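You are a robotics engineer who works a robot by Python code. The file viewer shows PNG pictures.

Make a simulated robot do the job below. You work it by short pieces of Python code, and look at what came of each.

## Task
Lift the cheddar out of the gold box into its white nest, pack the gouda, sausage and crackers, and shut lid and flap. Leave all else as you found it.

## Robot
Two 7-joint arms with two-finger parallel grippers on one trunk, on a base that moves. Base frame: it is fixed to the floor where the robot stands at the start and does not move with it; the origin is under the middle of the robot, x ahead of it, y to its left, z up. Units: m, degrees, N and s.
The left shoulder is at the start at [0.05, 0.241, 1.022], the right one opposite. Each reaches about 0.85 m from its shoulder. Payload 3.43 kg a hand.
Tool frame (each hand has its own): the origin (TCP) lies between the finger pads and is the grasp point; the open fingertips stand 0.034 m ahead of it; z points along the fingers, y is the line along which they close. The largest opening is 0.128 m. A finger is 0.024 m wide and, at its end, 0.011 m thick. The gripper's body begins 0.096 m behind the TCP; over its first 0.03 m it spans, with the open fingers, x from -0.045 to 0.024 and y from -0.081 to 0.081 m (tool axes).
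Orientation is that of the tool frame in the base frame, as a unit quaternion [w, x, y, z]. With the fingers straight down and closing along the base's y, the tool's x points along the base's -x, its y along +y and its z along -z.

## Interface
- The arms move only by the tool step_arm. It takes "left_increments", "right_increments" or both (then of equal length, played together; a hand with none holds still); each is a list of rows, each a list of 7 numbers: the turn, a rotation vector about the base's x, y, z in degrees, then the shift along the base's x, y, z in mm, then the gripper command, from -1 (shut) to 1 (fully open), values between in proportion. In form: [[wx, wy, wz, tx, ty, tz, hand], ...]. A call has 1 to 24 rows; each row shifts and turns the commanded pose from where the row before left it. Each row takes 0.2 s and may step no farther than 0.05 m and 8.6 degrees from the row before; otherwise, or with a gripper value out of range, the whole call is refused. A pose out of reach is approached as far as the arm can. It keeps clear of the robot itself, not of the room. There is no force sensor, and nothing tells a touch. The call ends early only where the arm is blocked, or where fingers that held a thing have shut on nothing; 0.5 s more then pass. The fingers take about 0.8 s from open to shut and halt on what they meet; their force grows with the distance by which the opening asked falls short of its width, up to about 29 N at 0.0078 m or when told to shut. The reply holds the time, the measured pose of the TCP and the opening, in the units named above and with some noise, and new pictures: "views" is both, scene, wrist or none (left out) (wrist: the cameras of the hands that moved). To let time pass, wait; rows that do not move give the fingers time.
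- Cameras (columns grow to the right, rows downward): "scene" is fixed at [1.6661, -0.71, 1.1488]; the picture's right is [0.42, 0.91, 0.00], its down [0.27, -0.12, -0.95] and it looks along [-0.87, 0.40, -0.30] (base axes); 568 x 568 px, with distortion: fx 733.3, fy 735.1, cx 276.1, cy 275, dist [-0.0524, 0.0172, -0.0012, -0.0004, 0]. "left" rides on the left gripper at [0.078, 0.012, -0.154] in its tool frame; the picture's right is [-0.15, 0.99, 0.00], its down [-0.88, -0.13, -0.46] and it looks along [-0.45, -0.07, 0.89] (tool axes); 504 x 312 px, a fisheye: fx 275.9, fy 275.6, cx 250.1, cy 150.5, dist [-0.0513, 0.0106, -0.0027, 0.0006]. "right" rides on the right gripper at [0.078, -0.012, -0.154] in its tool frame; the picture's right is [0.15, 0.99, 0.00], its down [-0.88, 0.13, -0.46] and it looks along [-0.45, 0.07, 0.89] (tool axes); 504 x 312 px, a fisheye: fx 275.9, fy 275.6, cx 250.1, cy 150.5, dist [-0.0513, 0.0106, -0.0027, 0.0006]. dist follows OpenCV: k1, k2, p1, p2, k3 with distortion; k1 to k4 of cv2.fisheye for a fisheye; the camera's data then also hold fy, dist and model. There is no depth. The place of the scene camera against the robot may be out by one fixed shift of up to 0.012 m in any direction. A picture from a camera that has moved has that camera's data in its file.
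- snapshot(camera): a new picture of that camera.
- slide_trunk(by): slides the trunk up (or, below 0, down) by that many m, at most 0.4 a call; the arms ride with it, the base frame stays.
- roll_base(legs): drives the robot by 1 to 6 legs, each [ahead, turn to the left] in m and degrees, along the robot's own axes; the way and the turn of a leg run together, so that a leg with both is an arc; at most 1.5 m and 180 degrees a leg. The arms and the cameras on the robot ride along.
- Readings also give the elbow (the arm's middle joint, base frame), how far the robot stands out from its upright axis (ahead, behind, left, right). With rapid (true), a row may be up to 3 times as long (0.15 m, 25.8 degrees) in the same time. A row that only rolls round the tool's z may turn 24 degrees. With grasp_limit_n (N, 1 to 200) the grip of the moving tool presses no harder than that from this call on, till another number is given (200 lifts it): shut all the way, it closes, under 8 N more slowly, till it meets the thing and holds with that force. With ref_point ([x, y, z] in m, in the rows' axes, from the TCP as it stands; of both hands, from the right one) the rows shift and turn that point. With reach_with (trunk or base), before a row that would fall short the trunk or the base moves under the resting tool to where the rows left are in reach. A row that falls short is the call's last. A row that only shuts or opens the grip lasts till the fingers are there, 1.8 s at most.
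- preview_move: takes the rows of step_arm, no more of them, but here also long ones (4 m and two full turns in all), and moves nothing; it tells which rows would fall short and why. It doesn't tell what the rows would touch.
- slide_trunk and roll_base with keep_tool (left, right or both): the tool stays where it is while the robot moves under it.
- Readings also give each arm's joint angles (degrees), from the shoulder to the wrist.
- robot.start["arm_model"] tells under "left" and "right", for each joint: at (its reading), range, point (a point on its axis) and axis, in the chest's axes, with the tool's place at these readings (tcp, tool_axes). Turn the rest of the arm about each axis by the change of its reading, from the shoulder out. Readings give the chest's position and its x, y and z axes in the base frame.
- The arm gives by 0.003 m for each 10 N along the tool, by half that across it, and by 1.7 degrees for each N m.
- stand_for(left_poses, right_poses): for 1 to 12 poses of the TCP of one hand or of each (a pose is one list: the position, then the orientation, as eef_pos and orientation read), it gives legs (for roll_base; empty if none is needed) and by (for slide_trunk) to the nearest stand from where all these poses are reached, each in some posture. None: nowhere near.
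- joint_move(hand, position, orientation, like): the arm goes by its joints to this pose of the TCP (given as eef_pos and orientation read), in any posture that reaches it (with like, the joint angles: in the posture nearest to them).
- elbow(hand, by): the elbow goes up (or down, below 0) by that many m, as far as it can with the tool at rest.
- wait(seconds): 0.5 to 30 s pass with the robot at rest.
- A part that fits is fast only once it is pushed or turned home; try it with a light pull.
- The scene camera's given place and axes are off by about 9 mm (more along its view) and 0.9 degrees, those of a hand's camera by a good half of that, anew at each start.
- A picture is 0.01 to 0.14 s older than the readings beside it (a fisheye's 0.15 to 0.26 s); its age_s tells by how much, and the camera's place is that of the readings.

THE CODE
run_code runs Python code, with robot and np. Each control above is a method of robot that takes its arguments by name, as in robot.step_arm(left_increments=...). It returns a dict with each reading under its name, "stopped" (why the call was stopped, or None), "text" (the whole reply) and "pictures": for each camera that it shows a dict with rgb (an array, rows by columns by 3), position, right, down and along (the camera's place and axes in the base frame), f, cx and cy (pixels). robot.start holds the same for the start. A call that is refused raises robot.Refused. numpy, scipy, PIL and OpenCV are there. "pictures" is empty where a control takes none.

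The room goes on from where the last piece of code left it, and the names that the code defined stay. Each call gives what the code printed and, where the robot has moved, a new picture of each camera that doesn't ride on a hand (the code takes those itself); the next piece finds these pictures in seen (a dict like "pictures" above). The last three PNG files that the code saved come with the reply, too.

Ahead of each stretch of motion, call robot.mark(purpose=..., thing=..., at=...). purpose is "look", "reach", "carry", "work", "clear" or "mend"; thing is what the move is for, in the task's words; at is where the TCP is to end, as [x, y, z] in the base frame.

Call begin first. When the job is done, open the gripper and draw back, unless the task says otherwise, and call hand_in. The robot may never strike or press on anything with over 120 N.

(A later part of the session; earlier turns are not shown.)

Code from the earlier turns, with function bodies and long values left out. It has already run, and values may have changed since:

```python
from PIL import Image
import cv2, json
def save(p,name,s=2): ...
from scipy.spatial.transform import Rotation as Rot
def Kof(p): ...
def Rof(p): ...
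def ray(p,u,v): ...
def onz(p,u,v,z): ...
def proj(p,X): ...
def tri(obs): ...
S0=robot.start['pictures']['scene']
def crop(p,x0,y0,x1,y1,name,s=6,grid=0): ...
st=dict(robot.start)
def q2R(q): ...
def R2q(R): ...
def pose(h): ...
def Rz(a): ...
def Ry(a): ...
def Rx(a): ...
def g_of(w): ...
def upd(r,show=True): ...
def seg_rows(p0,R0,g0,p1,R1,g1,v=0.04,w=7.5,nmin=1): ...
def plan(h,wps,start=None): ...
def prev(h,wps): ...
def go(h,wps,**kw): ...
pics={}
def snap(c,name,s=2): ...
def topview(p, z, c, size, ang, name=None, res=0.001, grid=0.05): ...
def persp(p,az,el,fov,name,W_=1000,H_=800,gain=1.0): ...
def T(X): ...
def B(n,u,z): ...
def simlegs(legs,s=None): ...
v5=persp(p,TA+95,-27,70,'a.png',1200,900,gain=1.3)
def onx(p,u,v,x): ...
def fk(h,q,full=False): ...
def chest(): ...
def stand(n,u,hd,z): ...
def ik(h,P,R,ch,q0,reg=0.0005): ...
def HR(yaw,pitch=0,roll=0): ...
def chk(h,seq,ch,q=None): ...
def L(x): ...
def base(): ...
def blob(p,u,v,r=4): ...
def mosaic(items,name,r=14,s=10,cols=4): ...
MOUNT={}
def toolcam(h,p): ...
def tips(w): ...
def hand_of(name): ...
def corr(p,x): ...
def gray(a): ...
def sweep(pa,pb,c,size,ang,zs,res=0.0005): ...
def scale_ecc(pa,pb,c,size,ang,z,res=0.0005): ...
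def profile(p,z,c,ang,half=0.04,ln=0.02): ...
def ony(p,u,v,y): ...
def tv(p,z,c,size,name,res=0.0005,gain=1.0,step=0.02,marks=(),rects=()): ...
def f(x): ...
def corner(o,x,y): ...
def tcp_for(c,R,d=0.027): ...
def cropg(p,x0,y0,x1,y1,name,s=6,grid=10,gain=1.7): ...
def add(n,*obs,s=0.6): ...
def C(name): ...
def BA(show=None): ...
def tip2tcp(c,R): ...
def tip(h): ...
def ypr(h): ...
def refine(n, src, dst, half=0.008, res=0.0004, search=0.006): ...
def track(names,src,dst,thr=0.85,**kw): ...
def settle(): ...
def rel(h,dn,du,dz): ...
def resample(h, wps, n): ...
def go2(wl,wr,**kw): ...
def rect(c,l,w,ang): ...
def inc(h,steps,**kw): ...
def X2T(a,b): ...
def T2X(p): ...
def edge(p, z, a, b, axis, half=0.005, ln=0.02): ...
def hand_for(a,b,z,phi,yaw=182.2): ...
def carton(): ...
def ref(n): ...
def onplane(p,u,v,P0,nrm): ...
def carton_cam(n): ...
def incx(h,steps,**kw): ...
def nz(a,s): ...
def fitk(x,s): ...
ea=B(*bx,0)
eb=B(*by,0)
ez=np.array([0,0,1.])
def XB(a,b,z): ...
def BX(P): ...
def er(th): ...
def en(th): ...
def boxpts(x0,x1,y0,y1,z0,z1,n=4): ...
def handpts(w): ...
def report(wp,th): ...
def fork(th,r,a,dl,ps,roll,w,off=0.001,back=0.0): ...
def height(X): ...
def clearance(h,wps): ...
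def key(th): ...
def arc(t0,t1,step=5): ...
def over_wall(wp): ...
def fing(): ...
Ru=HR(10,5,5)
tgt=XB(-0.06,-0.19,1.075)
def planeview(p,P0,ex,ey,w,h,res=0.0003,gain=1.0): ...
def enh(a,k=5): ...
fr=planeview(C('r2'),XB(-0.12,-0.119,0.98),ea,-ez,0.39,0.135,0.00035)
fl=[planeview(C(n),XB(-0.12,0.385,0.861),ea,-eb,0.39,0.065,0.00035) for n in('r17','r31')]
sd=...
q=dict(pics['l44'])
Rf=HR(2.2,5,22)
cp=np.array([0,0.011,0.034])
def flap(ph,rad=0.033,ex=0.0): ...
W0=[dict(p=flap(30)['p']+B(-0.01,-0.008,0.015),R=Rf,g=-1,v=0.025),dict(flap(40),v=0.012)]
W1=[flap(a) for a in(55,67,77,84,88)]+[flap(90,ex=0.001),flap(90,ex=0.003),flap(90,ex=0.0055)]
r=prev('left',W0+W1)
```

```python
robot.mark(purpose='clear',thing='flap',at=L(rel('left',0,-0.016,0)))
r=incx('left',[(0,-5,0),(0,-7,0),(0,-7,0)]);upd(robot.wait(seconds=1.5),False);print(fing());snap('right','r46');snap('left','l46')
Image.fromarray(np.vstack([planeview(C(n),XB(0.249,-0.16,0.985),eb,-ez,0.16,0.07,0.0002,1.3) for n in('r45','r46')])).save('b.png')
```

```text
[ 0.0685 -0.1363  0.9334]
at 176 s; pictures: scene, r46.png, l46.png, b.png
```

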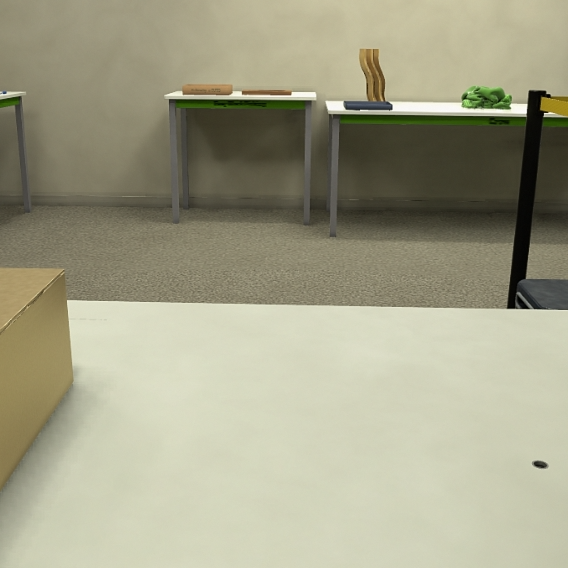

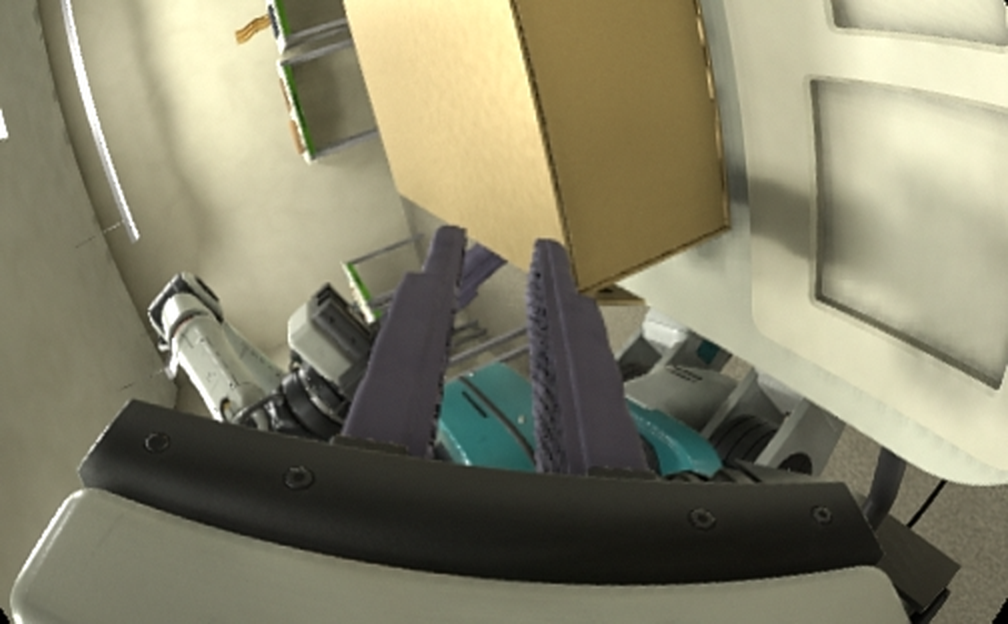

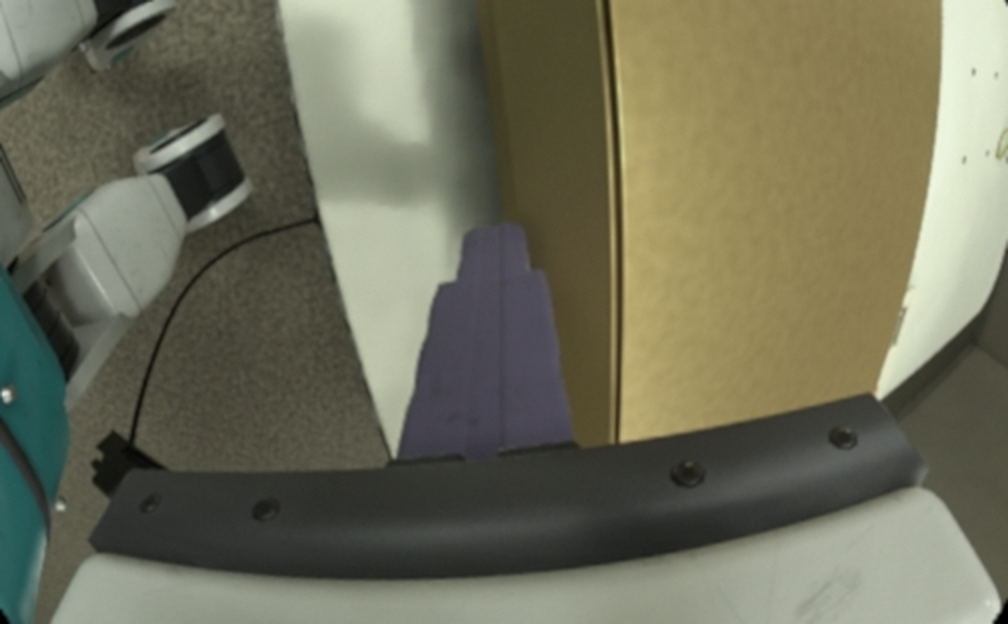

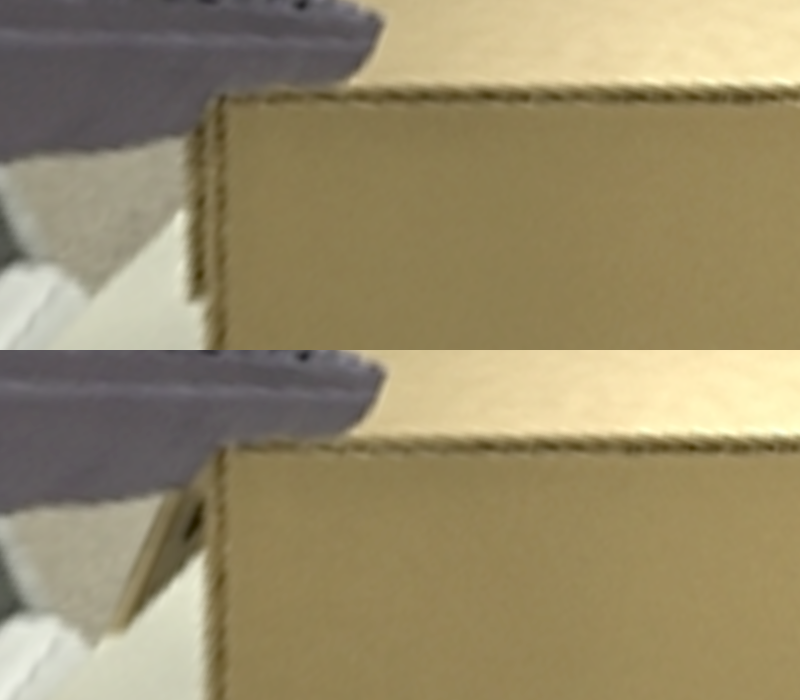

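```python
from scipy.ndimage import gaussian_filter1d
ims=[]
for n in('l39','l42'):
    a=planeview(dict(C('l39'),rgb=pics[n]['rgb']),XB(-0.101,-0.13,0.985),eb,-ez,0.26,0.04,0.00025);ims.append(a)
for n in('r41','r42','r45'):
    a=planeview(C(n),XB(0.249,-0.13,0.985),eb,-ez,0.26,0.04,0.00025);ims.append(a)
    g=gray(a);out=[]
    for b in(-0.095,-0.07,-0.04,-0.01,0.01):
        j=int((b+0.13)/0.00025);pr=g[:,j-30:j+30].mean(1);d=gaussian_filter1d(pr,1.5,order=1);out.append((round(985-0.25*(d[50:110].argmin()+50),2),round(985-0.25*(d[50:110].argmax()+50),2)))
    a=planeview(C(n),XB(0.249,-0.13,0.875),eb,-ez,0.26,0.03,0.00025);g=gray(a);o2=[]
    for b in(-0.095,-0.04,0.01):
        j=int((b+0.13)/0.00025);d=gaussian_filter1d(a[:,j-30:j+30,2].astype(float).mean(1),1.5,order=1);o2.append(round(875-0.25*d.argmax(),2))
    print(n,np.array(out).tolist(),np.array(o2))
Image.fromarray(np.vstack(ims)).save('a.png')
S=seen['scene'];Image.fromarray(np.vstack([np.array(Image.fromarray(s['rgb'][255:295,0:90]).resize((1080,480),Image.BICUBIC)) for s in(S0,S)])).save('b.png')
for s in(S0,S):
    y=s['rgb'].astype(float);y=y[:,:,0]-y[:,:,2];o=[]
    for x in(5,15,25,35,45,52):
        pr=y[260:280,x-4:x+5].mean(1);d=np.diff(pr);i=d.argmax();w=np.clip(d[i-1:i+2],0,None);o.append(round(260+i+.5+(w*[-1,0,1]).sum()/w.sum(),2))
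    print(np.array(o))
```

```text
r41 [[965.5, 967.75], [964.5, 967.25], [965.25, 967.5], [965.25, 967.5], [965.0, 967.25]] [867.25 861.25 867.25]
r42 [[966.75, 965.0], [968.0, 964.75], [968.0, 964.75], [968.0, 964.75], [968.0, 965.0]] [859.5  859.75 860.  ]
r45 [[966.75, 964.75], [967.75, 964.75], [968.0, 964.75], [968.0, 964.75], [967.75, 964.75]] [859.5  859.75 860.25]
[272.53 272.71 273.2  273.32 273.35 273.35]
[267.43 267.49 267.56 267.59 267.63 267.68]
at 176 s; pictures: a.png, b.png
```

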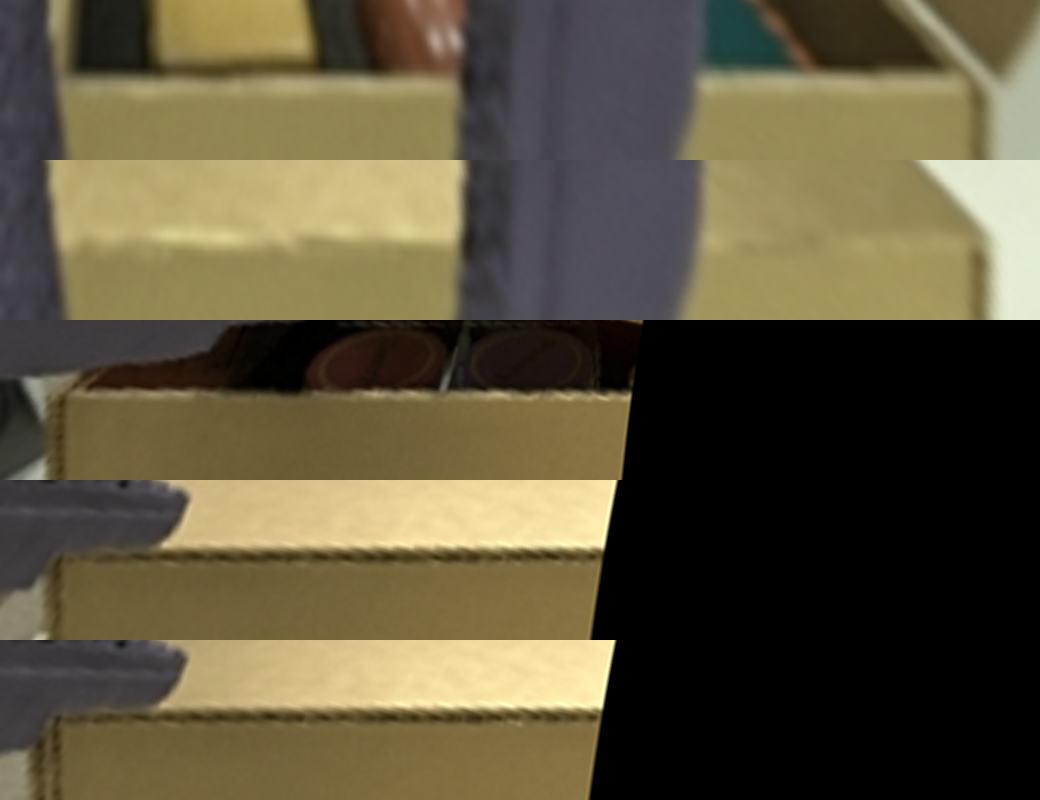

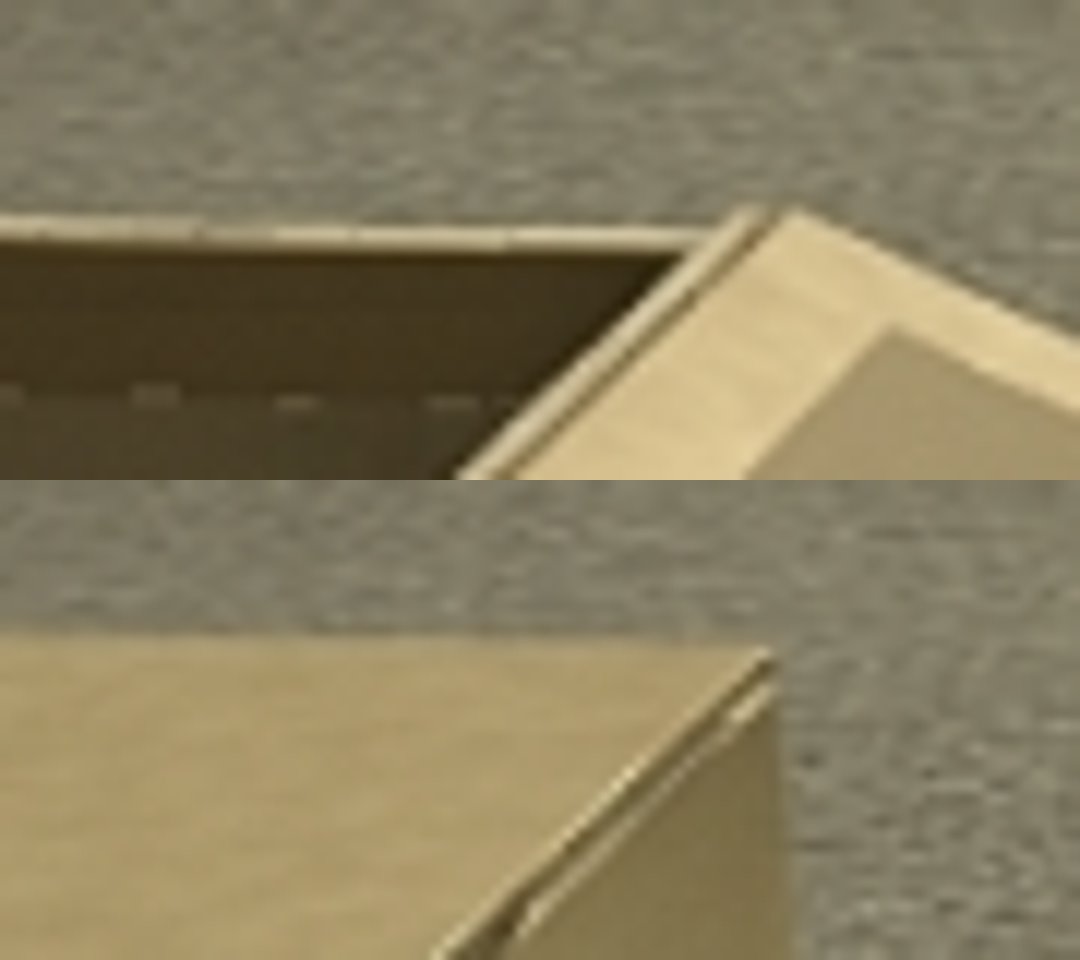

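```python
def boxedge():
    s=robot.snapshot(camera='scene')['pictures']['scene'];y=s['rgb'].astype(float);y=y[:,:,2];o=[]
    for r0 in(320,360):
        pr=y[r0-5:r0+6,55:110].mean(0);d=np.diff(pr);i=d.argmax();w=np.clip(d[i-1:i+2],0,None);o.append(round(float(55+i+.5+(w*[-1,0,1]).sum()/w.sum()),2))
    for r0 in(450,):
        pr=y[r0-1:r0+2,5:80].mean(0);d=np.diff(pr);i=d.argmax();w=np.clip(d[i-1:i+2],0,None);o.append(round(float(5+i+.5+(w*[-1,0,1]).sum()/w.sum()),2))
    return o
print(boxedge())
robot.mark(purpose='work',thing='flap',at=L(rel('left',0,0.017,0)))
r=incx('left',[(0,6,-0.5),(0,6,-0.5),(0,4,0),(0,3,0),(0,3,0),(0,2,0)]);print(r['stopped']);upd(robot.wait(seconds=2.5),False);print(fing(),ypr('left'),st['chest position'],boxedge());snap('right','r47')
Image.fromarray(np.vstack([planeview(C(n),XB(0.249,-0.16,0.985),eb,-ez,0.16,0.07,0.0002,1.3) for n in('r45','r47')])).save('b.png')
```

```text
[68.12, 71.38, 27.61]
None
[ 0.0696 -0.1169  0.9328] [ 2.2134  4.7892 21.5617] [0.8414, -1.1728, 1.1521] [72.4, 75.65, 33.25]
at 180 s; pictures: scene, r47.png, b.png
```

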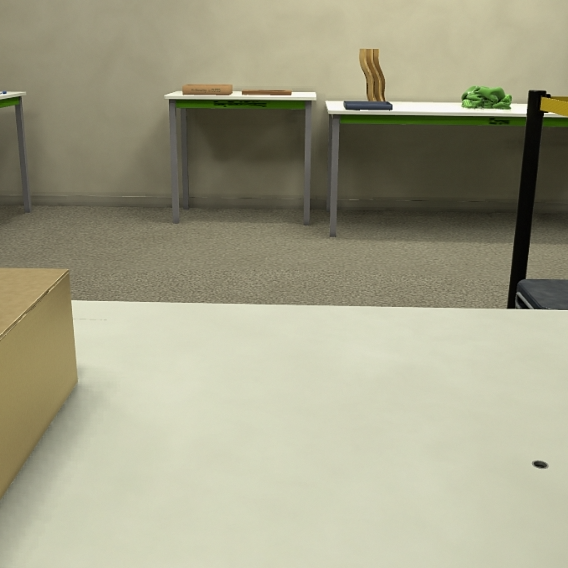

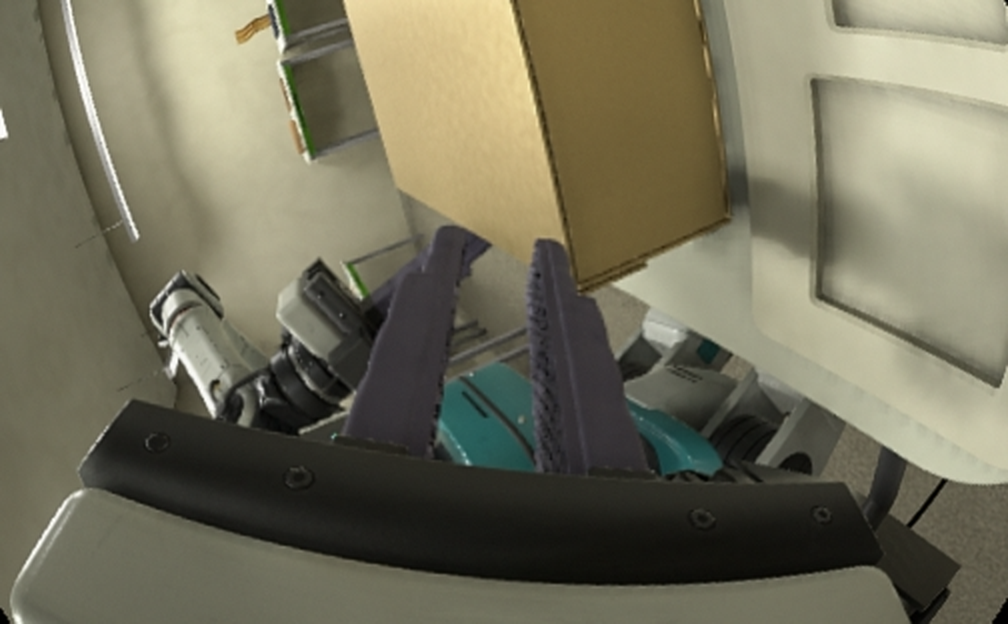

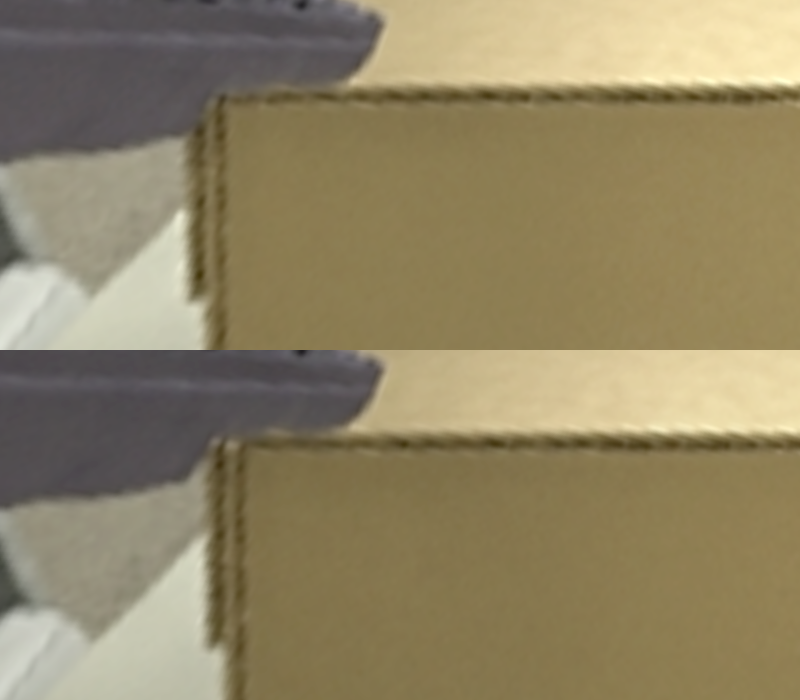

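```python
robot.mark(purpose='clear',thing='flap',at=L(rel('left',0,-0.007,0)))
r=incx('left',[(0,-2,0),(0,-2,0),(0,-3,0),(0,-4,0)]);upd(robot.wait(seconds=1.0),False);print(fing(),boxedge());snap('right','r48');snap('left','l48')
Image.fromarray(np.vstack([planeview(C(n),XB(0.249,-0.16,0.985),eb,-ez,0.16,0.07,0.0002,1.3) for n in('r47','r48')])).save('b.png')
```

```text
[ 0.0699 -0.1246  0.9331] [72.43, 75.66, 33.36]
at 182 s; pictures: scene, r48.png, l48.png, b.png
```

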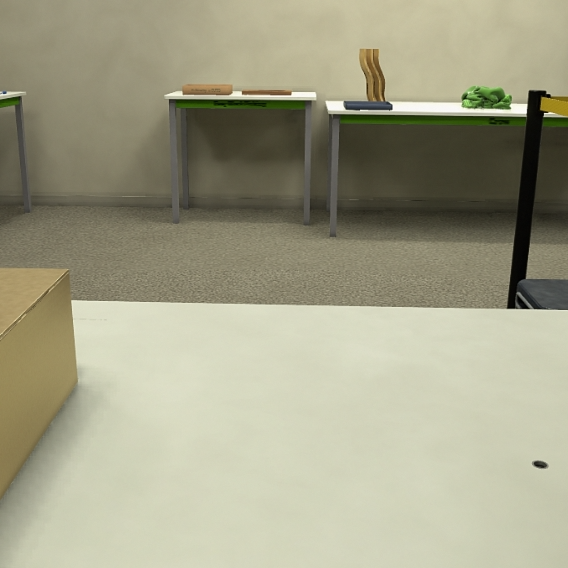

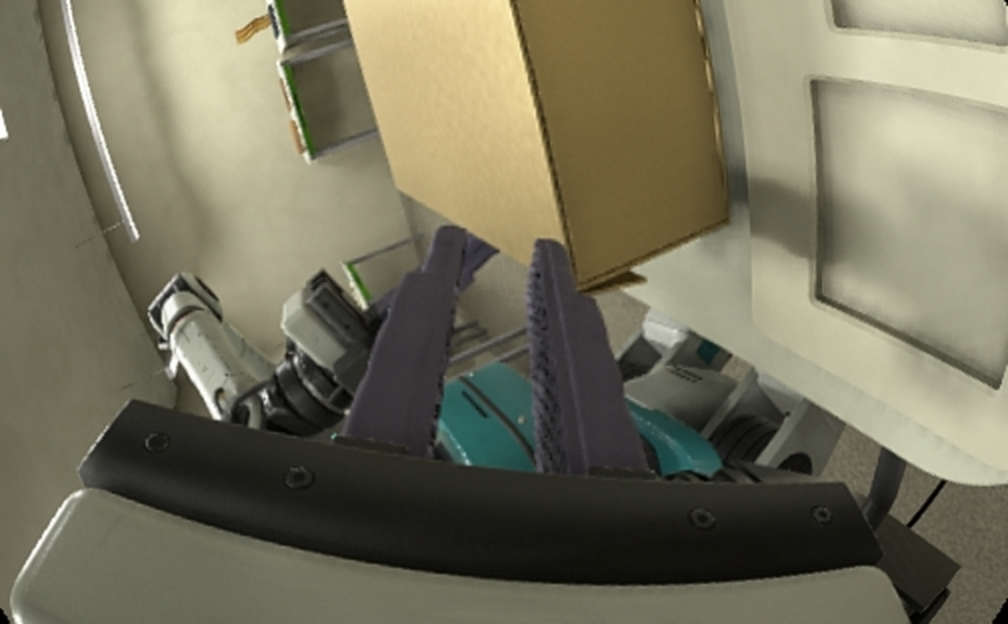

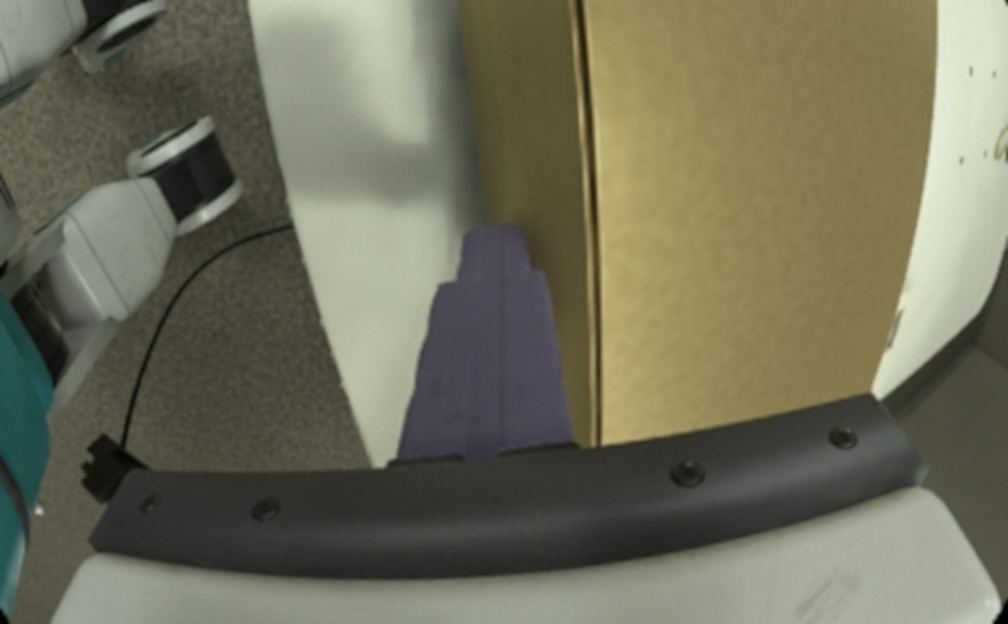

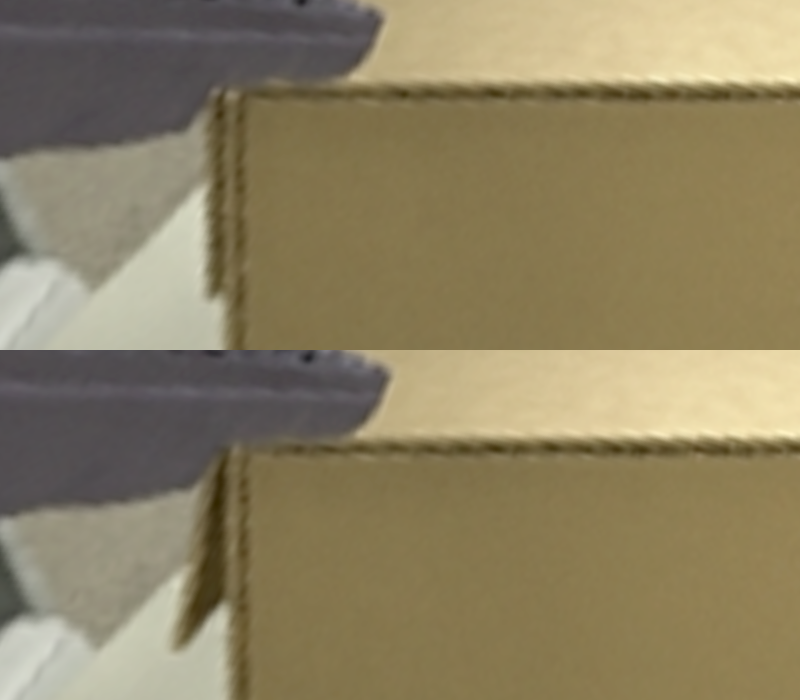

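```python
f=np.radians(61);dv=-np.cos(f)*eb-np.sin(f)*ez
a=planeview(C('l44'),XB(-0.11,-0.1215,0.966)-0.005*dv,ea,dv,0.22,0.055,0.0002)
g=a.astype(float);core=g[45:215];b=cv2.GaussianBlur(core,(0,0),20);e=np.clip(128+(cv2.GaussianBlur(core,(0,0),2)-b)*12,0,255).astype(np.uint8)
Image.fromarray(np.vstack([a,e])).save('a.png')
print(BX(onplane(C('l44'),284,79,XB(0,-0.1215,0.966),np.cross(ea,dv))))
for u,v in((293,502),(612,512)):
    uv=proj(pics['r2'],np.array(v5['position'])+ray(v5,u,v)[1])[0];print(BX(onplane(C('r2'),*uv,XB(0,-0.119,0),eb)))
```

```text
[-0.0633 -0.1378  0.9366]
[-0.0596 -0.119   0.9309]
[ 0.2034 -0.119   0.9304]
at 182 s; pictures: a.png
```

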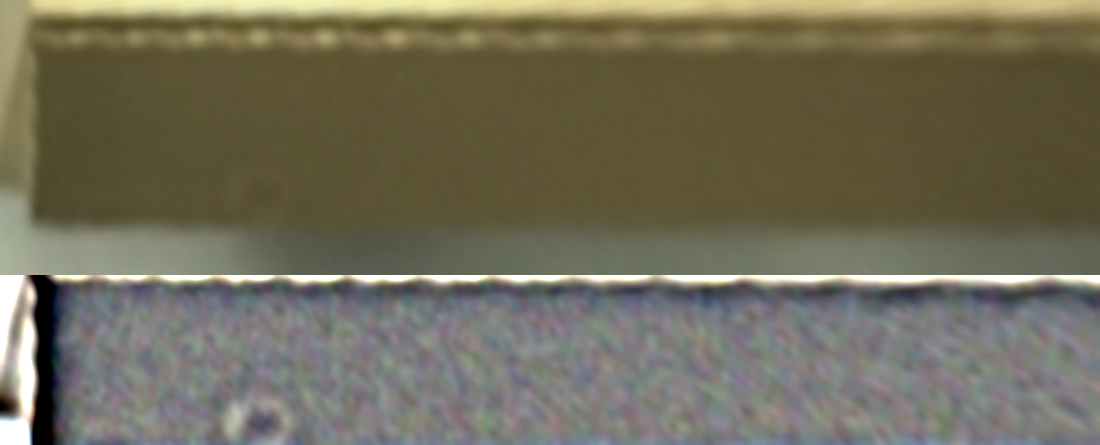

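```python
robot.mark(purpose='work',thing='flap',at=L(pose('left')[0]-0.127*ea+0.008*eb))
r=incx('left',[(-25,-1,0),(-26,0,0),(-26,0,0),(-25,0,-0.5),(-25,1,-0.5),(0,5,0),(0,3,0),(0,3,0)]);print(r['stopped']);upd(robot.wait(seconds=1.0),False);print(fing(),ypr('left'),boxedge());snap('right','r49');snap('left','l49')
r=incx('left',[(0,-3,0),(0,-4,0),(0,-4,0)]);upd(robot.wait(seconds=0.8),False);print(fing(),boxedge());snap('right','r50');snap('left','l50')
Image.fromarray(np.vstack([planeview(C(n),XB(0.249,-0.16,0.985),eb,-ez,0.16,0.07,0.0002,1.3) for n in('r49','r50')])).save('b.png')
```

```text
None
[-0.0597 -0.1166  0.9307] [ 2.4104  4.9421 21.5899] [73.71, 76.89, 33.45]
[-0.0574 -0.1245  0.9301] [73.71, 76.89, 35.29]
at 187 s; pictures: scene, r50.png, l50.png, b.png
```

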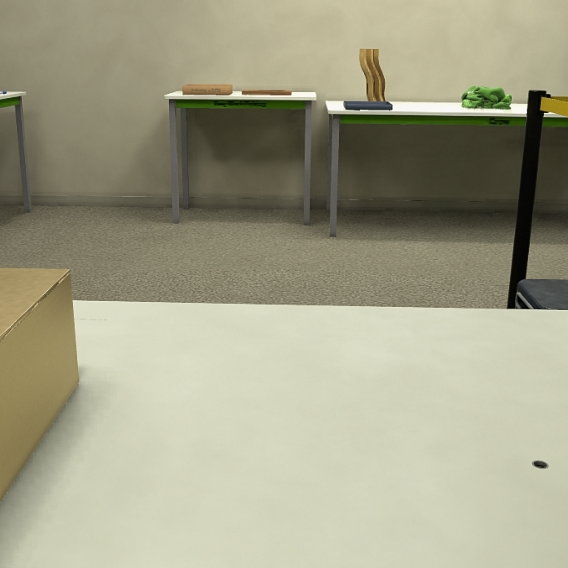

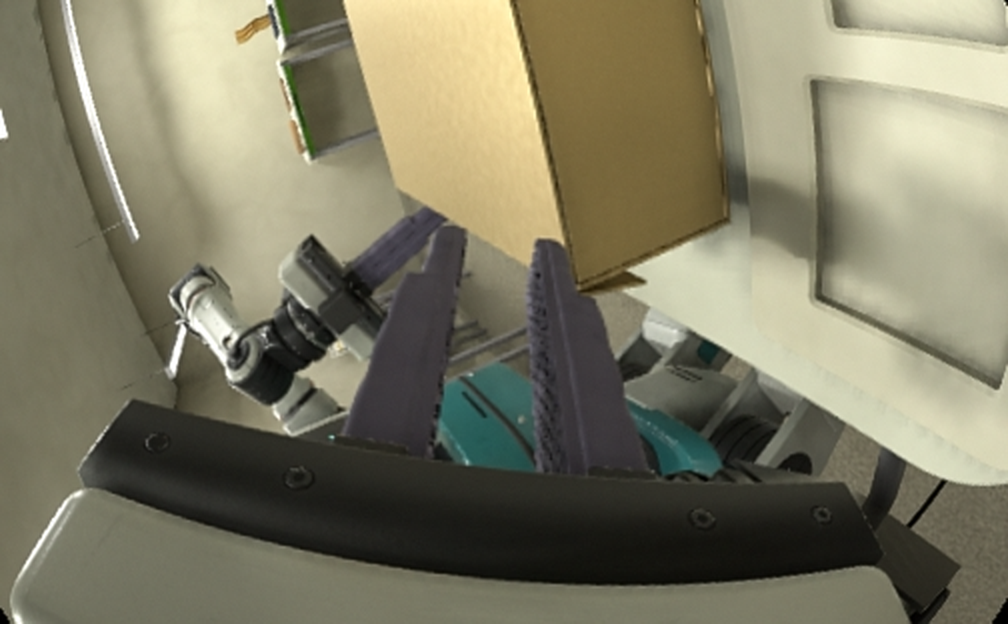

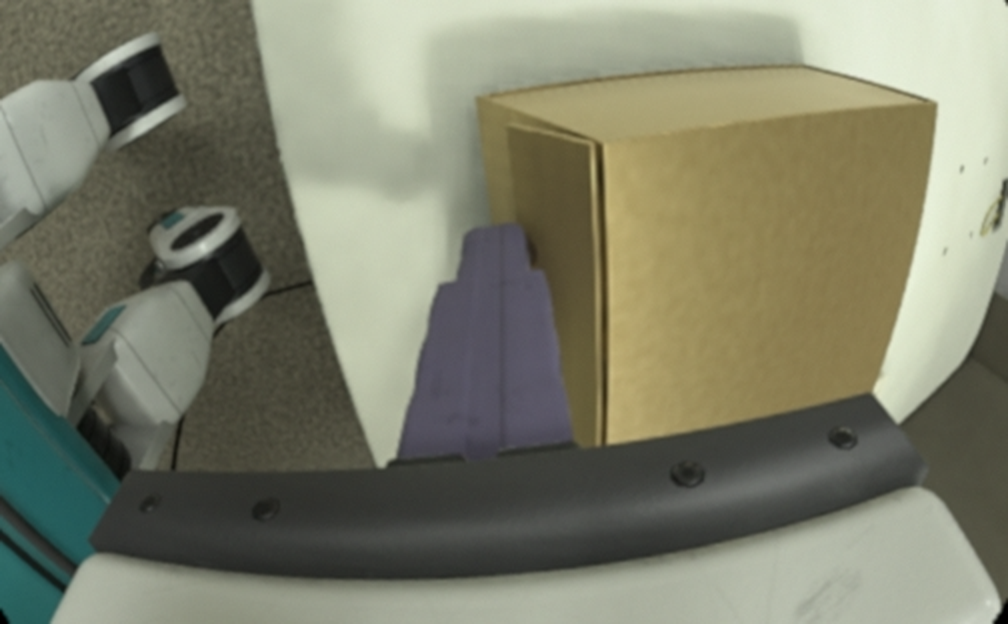

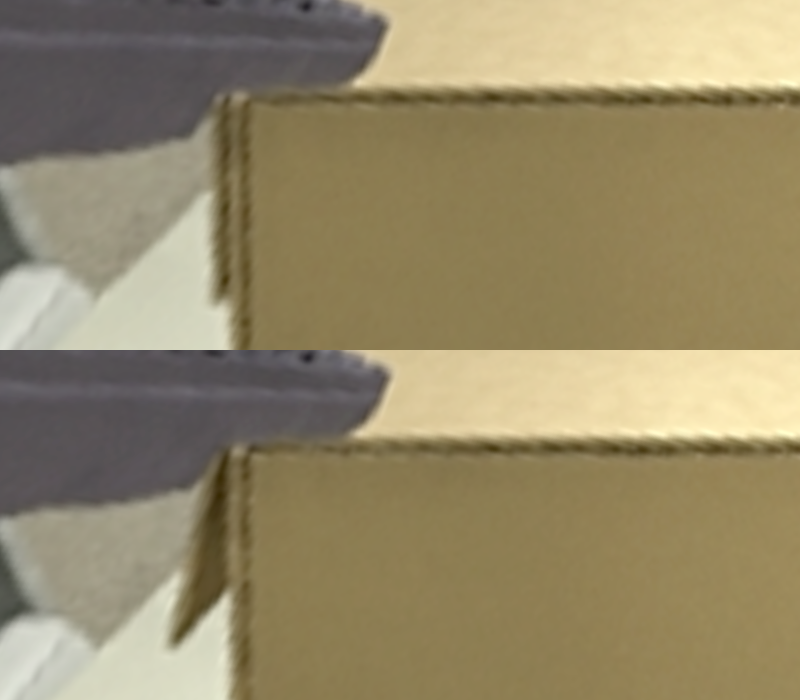

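```python
def tool_from_cam(n):
    h=hand_of(n);p=pics[n];R=Rot.from_matrix(Rof(p))*Rot.from_matrix(MOUNT[h][1]).inv();return np.array(p['position'])-R.apply(MOUNT[h][0]),R
ims=[]
for n,w in(('l43',0.0573),('l45',0),('l48',0),('l49',0),('l50',0)):
    P,R=tool_from_cam(n);c=BX(P+R.apply([0,w/2+0.011,0.034]));p=C(n)
    a=planeview(p,XB(c[0]-0.045,-0.16,0.9648),eb,ea,0.06,0.03,0.0001);pr=gray(a).mean(0);i=300+gaussian_filter1d(pr,2)[300:].argmin();print(n,'finger',c,'hinge groove b',round(-160+i*0.1,1),'finger-groove',round(c[1]*1e3+160-i*0.1,1),BX(p['position']))
mos=[]
for n,x0 in(('l43',265),('l45',225),('l49',225),('l50',225)):
    mos.append(np.array(Image.fromarray(pics[n]['rgb'][55:155,x0:x0+75]).resize((300,400),Image.BICUBIC)))
Image.fromarray(np.hstack(mos)).save('a.png')
for n in('r43','r45','r47','r49'):
    a=planeview(C(n),XB(0.249,-0.135,0.97),eb,-ez,0.03,0.08,0.0001);y=a[:,:,2].astype(float);o=[]
    for z in(0.953,0.945,0.937,0.930,0.915,0.9):
        i=int((0.97-z)/0.0001);d=gaussian_filter1d(y[i-20:i+20].mean(0),4,order=1);o.append(round(-135+0.1*d.argmin(),1))
    print(n,np.array(o))
```

```text
l43 finger [ 0.0496 -0.1234  0.9365] hinge groove b -118.5 finger-groove -4.9 [-0.0409 -0.1975  1.1023]
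l45 finger [ 0.0691 -0.1226  0.9325] hinge groove b -120.3 finger-groove -2.3 [-0.021  -0.1897  1.0993]
l48 finger [ 0.0695 -0.1251  0.9322] hinge groove b -115.4 finger-groove -9.7 [-0.0205 -0.1937  1.0986]
l49 finger [-0.0588 -0.1161  0.9313] hinge groove b -113.0 finger-groove -3.1 [-0.1489 -0.1835  1.098 ]
l50 finger [-0.0577 -0.1254  0.9301] hinge groove b -114.2 finger-groove -11.2 [-0.1475 -0.194   1.0966]
r43 [-123.  -121.6 -122.8 -123.3 -119.3 -119.4]
r45 [-123.1 -122.4 -122.6 -122.5 -119.1 -119.2]
r47 [-118.5 -118.9 -118.5 -119.  -115.4 -115.3]
r49 [-116.9 -117.3 -117.6 -117.4 -114.1 -114. ]
at 187 s; pictures: a.png
```

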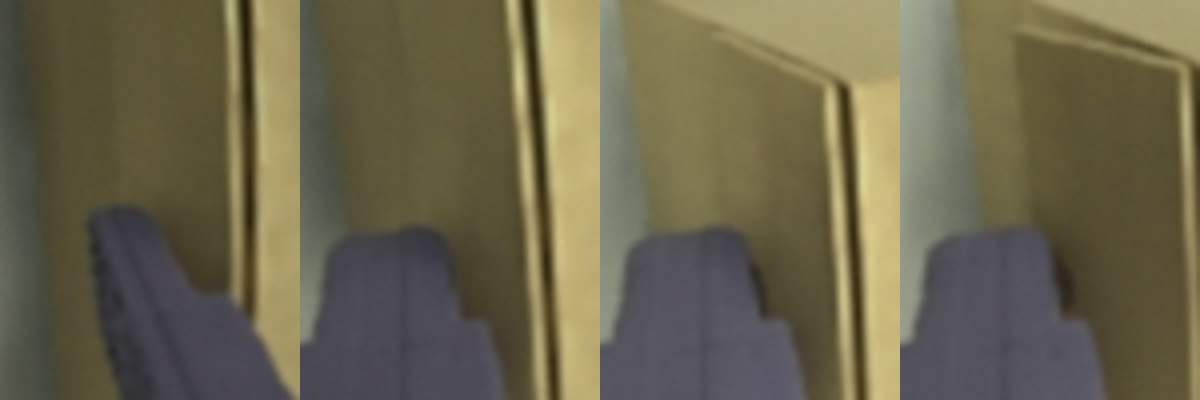

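```python
Rl=HR(182.2,22);cl_=np.array([0.012,0,0.034])
def lidp(z,a=0.195,b=-0.085): return dict(p=XB(a,b,z)-Rl.apply(cl_),R=Rl,g=-1)
def rt(): P,R=pose('right');return BX(P+R.apply(cl_))
def flp(a,b,z=0.932): return dict(p=XB(a,b,z)-Rf.apply(cp),R=Rf)
WR=[lidp(1.0,a=0.215),dict(lidp(0.974),v=0.012)]
WL=[dict(flp(-0.03,-0.132),v=0.01),dict(flp(0.07,-0.132),v=0.02),dict(flp(0.073,-0.121),v=0.004)]
print(clearance('right',WR));r=prev('right',WR)
if 'every row' in r['text'] and min(clearance('right',WR))>0.002:
    robot.mark(purpose='work',thing='lid and flap',at=L(lidp(0.968)['p']))
    go2(WL,WR,grasp_limit_n=200);print(rt(),fing())
    dz=(0.9615-rt()[2])*1e3;r=incx('right',[(0,0,dz/4)]*4);settle();print(r['stopped'],rt(),fing())
    snap('right','r51');snap('left','l51')
```

```text
[0.113, 0.055, 0.045, 0.032, 0.025, 0.022, 0.024, 0.025, 0.027, 0.028, 0.03, 0.021, 0.013, 0.004]
every row is in reach
t 190.0 stopped None
left [1.062, -0.9026, 0.9603] [0.085, 0.222, 0.955, 0.175] w 0.0 q [112.8, -8.5, -99.1, 108.6, 84.9, -73.4, 20.7] elb [0.7729, -0.8022, 1.2674]
right [1.2012, -0.9082, 1.0096] [-0.047, 0.955, -0.229, -0.185] w 0.0004 q [49.0, 70.6, -26.4, 123.6, 104.6, -98.1, -30.5] elb [1.3904, -1.1884, 1.0939]
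base [0.843, -1.1731, 72.7] chest [0.8412, -1.1717, 1.153]
[ 0.1944 -0.0854  0.9736] [ 0.072  -0.1215  0.933 ]
None [ 0.1932 -0.0841  0.969 ] [ 0.0718 -0.1218  0.933 ]
at 192 s; pictures: scene, r51.png, l51.png
```

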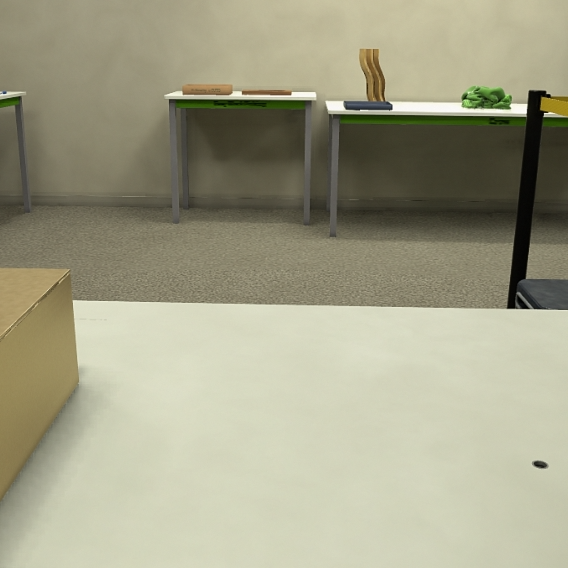

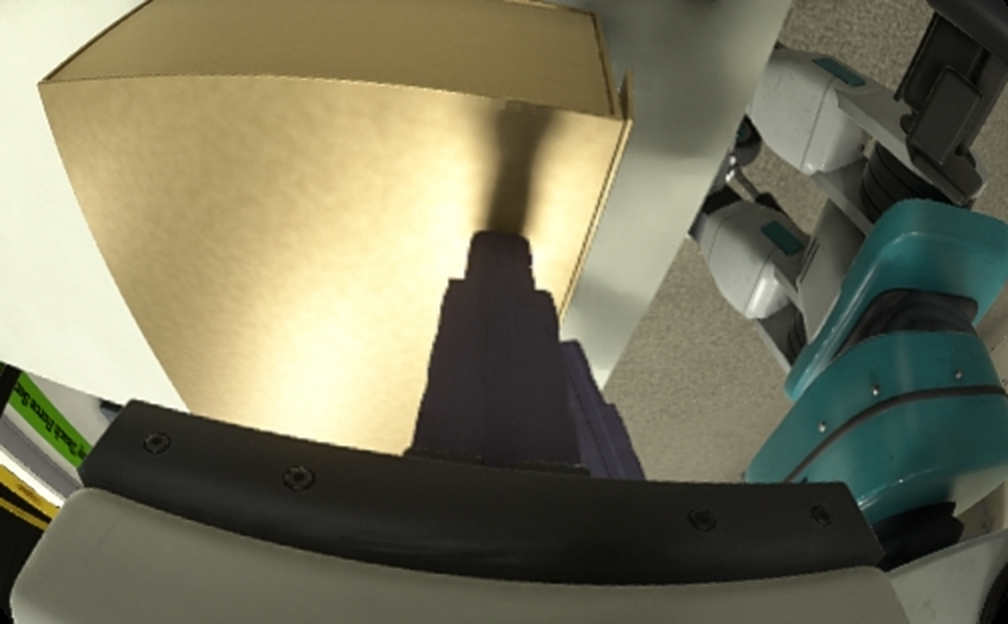

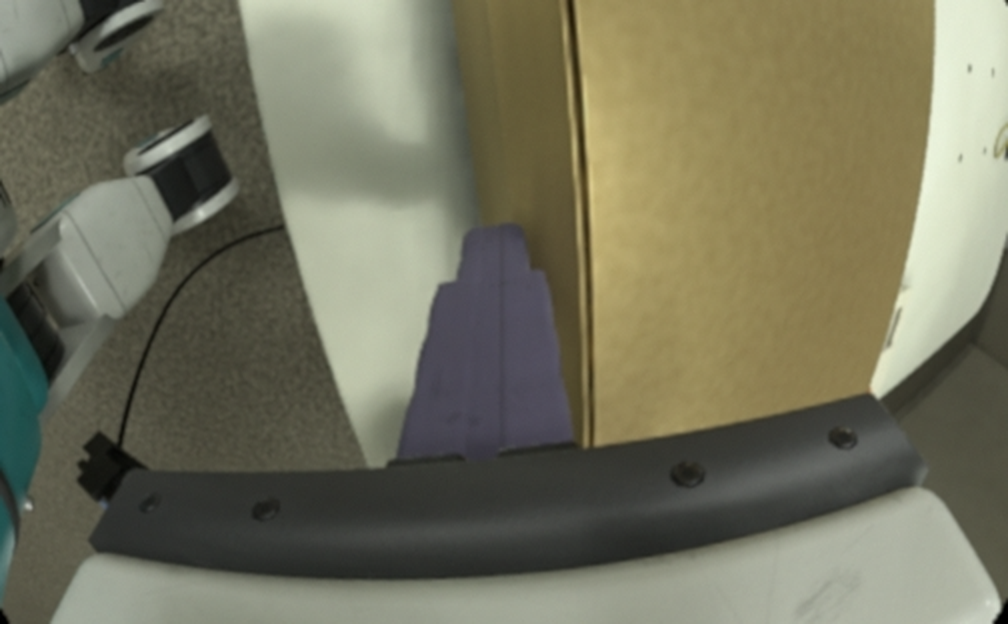

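```python
robot.mark(purpose='work',thing='flap',at=L(flp(0.073,-0.117)['p']))
r=incx('left',[(0,3,0),(0,3,0),(0,3,0),(0,3,0),(0,2,0)]);print(r['stopped']);upd(robot.wait(seconds=1.5),False);print(fing(),ypr('left'),rt(),boxedge());snap('right','r52');snap('left','l52')
r=incx('left',[(0,-3,0),(0,-3,0),(0,-3,0),(0,-3,0),(0,-3,0)]);upd(robot.wait(seconds=0.8),False);print(fing(),boxedge());snap('right','r53');snap('left','l53')
def rcrop(ns,name='b.png'): Image.fromarray(np.hstack([np.array(Image.fromarray(pics[n]['rgb'][15:80,290:335]).resize((360,520),Image.BICUBIC)) for n in ns])).save(name)
rcrop(['r51','r52','r53'])
```

```text
None
[ 0.0733 -0.1133  0.9346] [ 1.9932  4.8281 21.2325] [ 0.1951 -0.0843  0.9687] [78.65, 81.75, 38.47]
[ 0.0725 -0.1218  0.9337] [78.64, 81.74, 38.57]
at 197 s; pictures: scene, r53.png, l53.png, b.png
```

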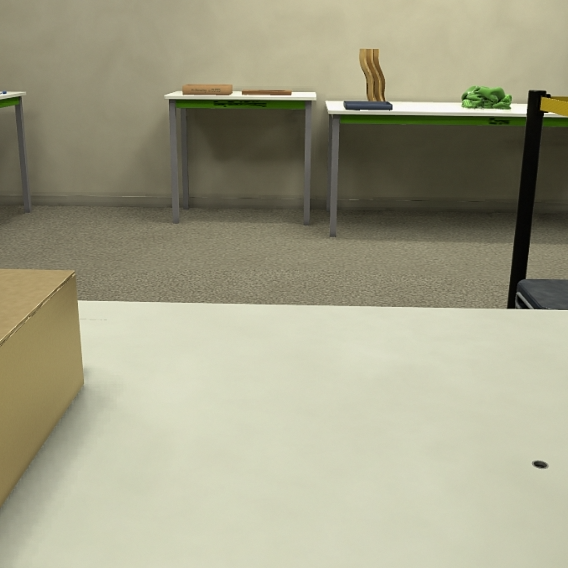

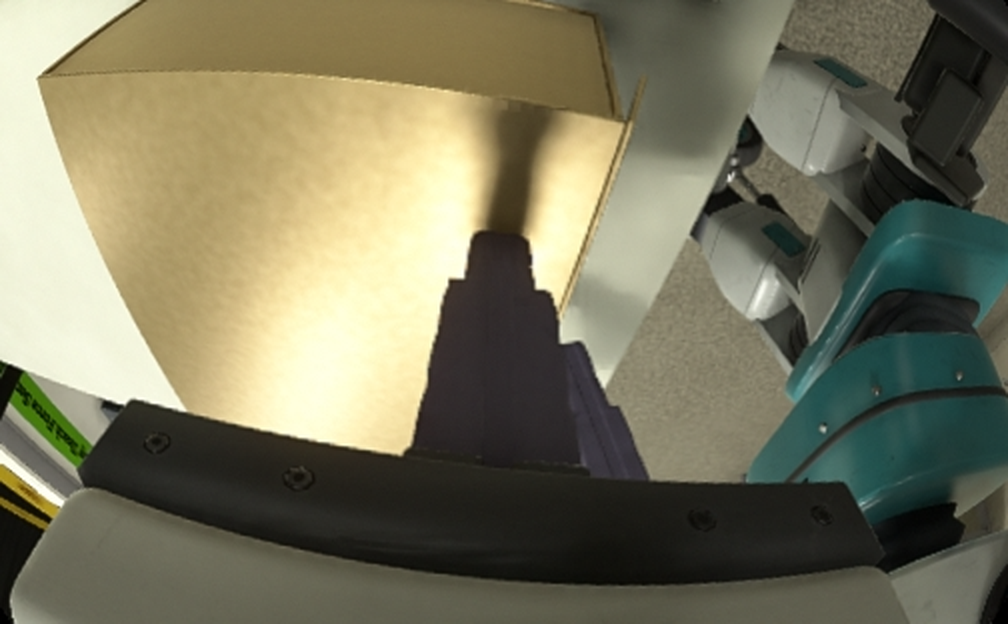

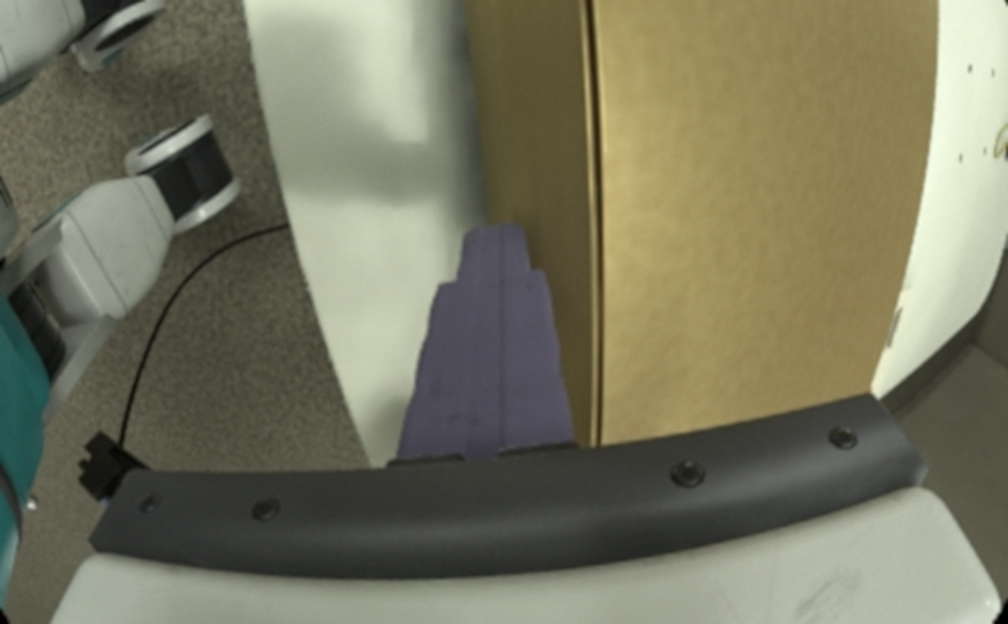

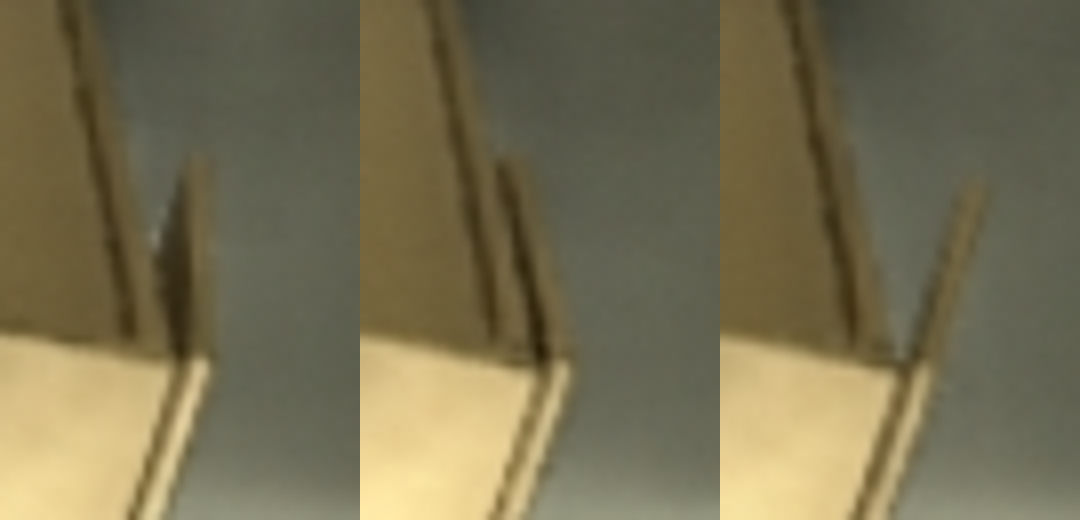

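```python
robot.mark(purpose='clear',thing='flap',at=L(flp(0.073,-0.138)['p']))
r=incx('left',[(0,-5,0),(0,-5,0),(0,-6,0)]);upd(robot.wait(seconds=1.0),False);print(fing(),boxedge());snap('right','r54');snap('left','l54')
rcrop(['r52','r53','r54'])
```

```text
[ 0.0716 -0.1384  0.9326] [78.63, 81.75, 38.57]
at 199 s; pictures: scene, r54.png, l54.png, b.png
```

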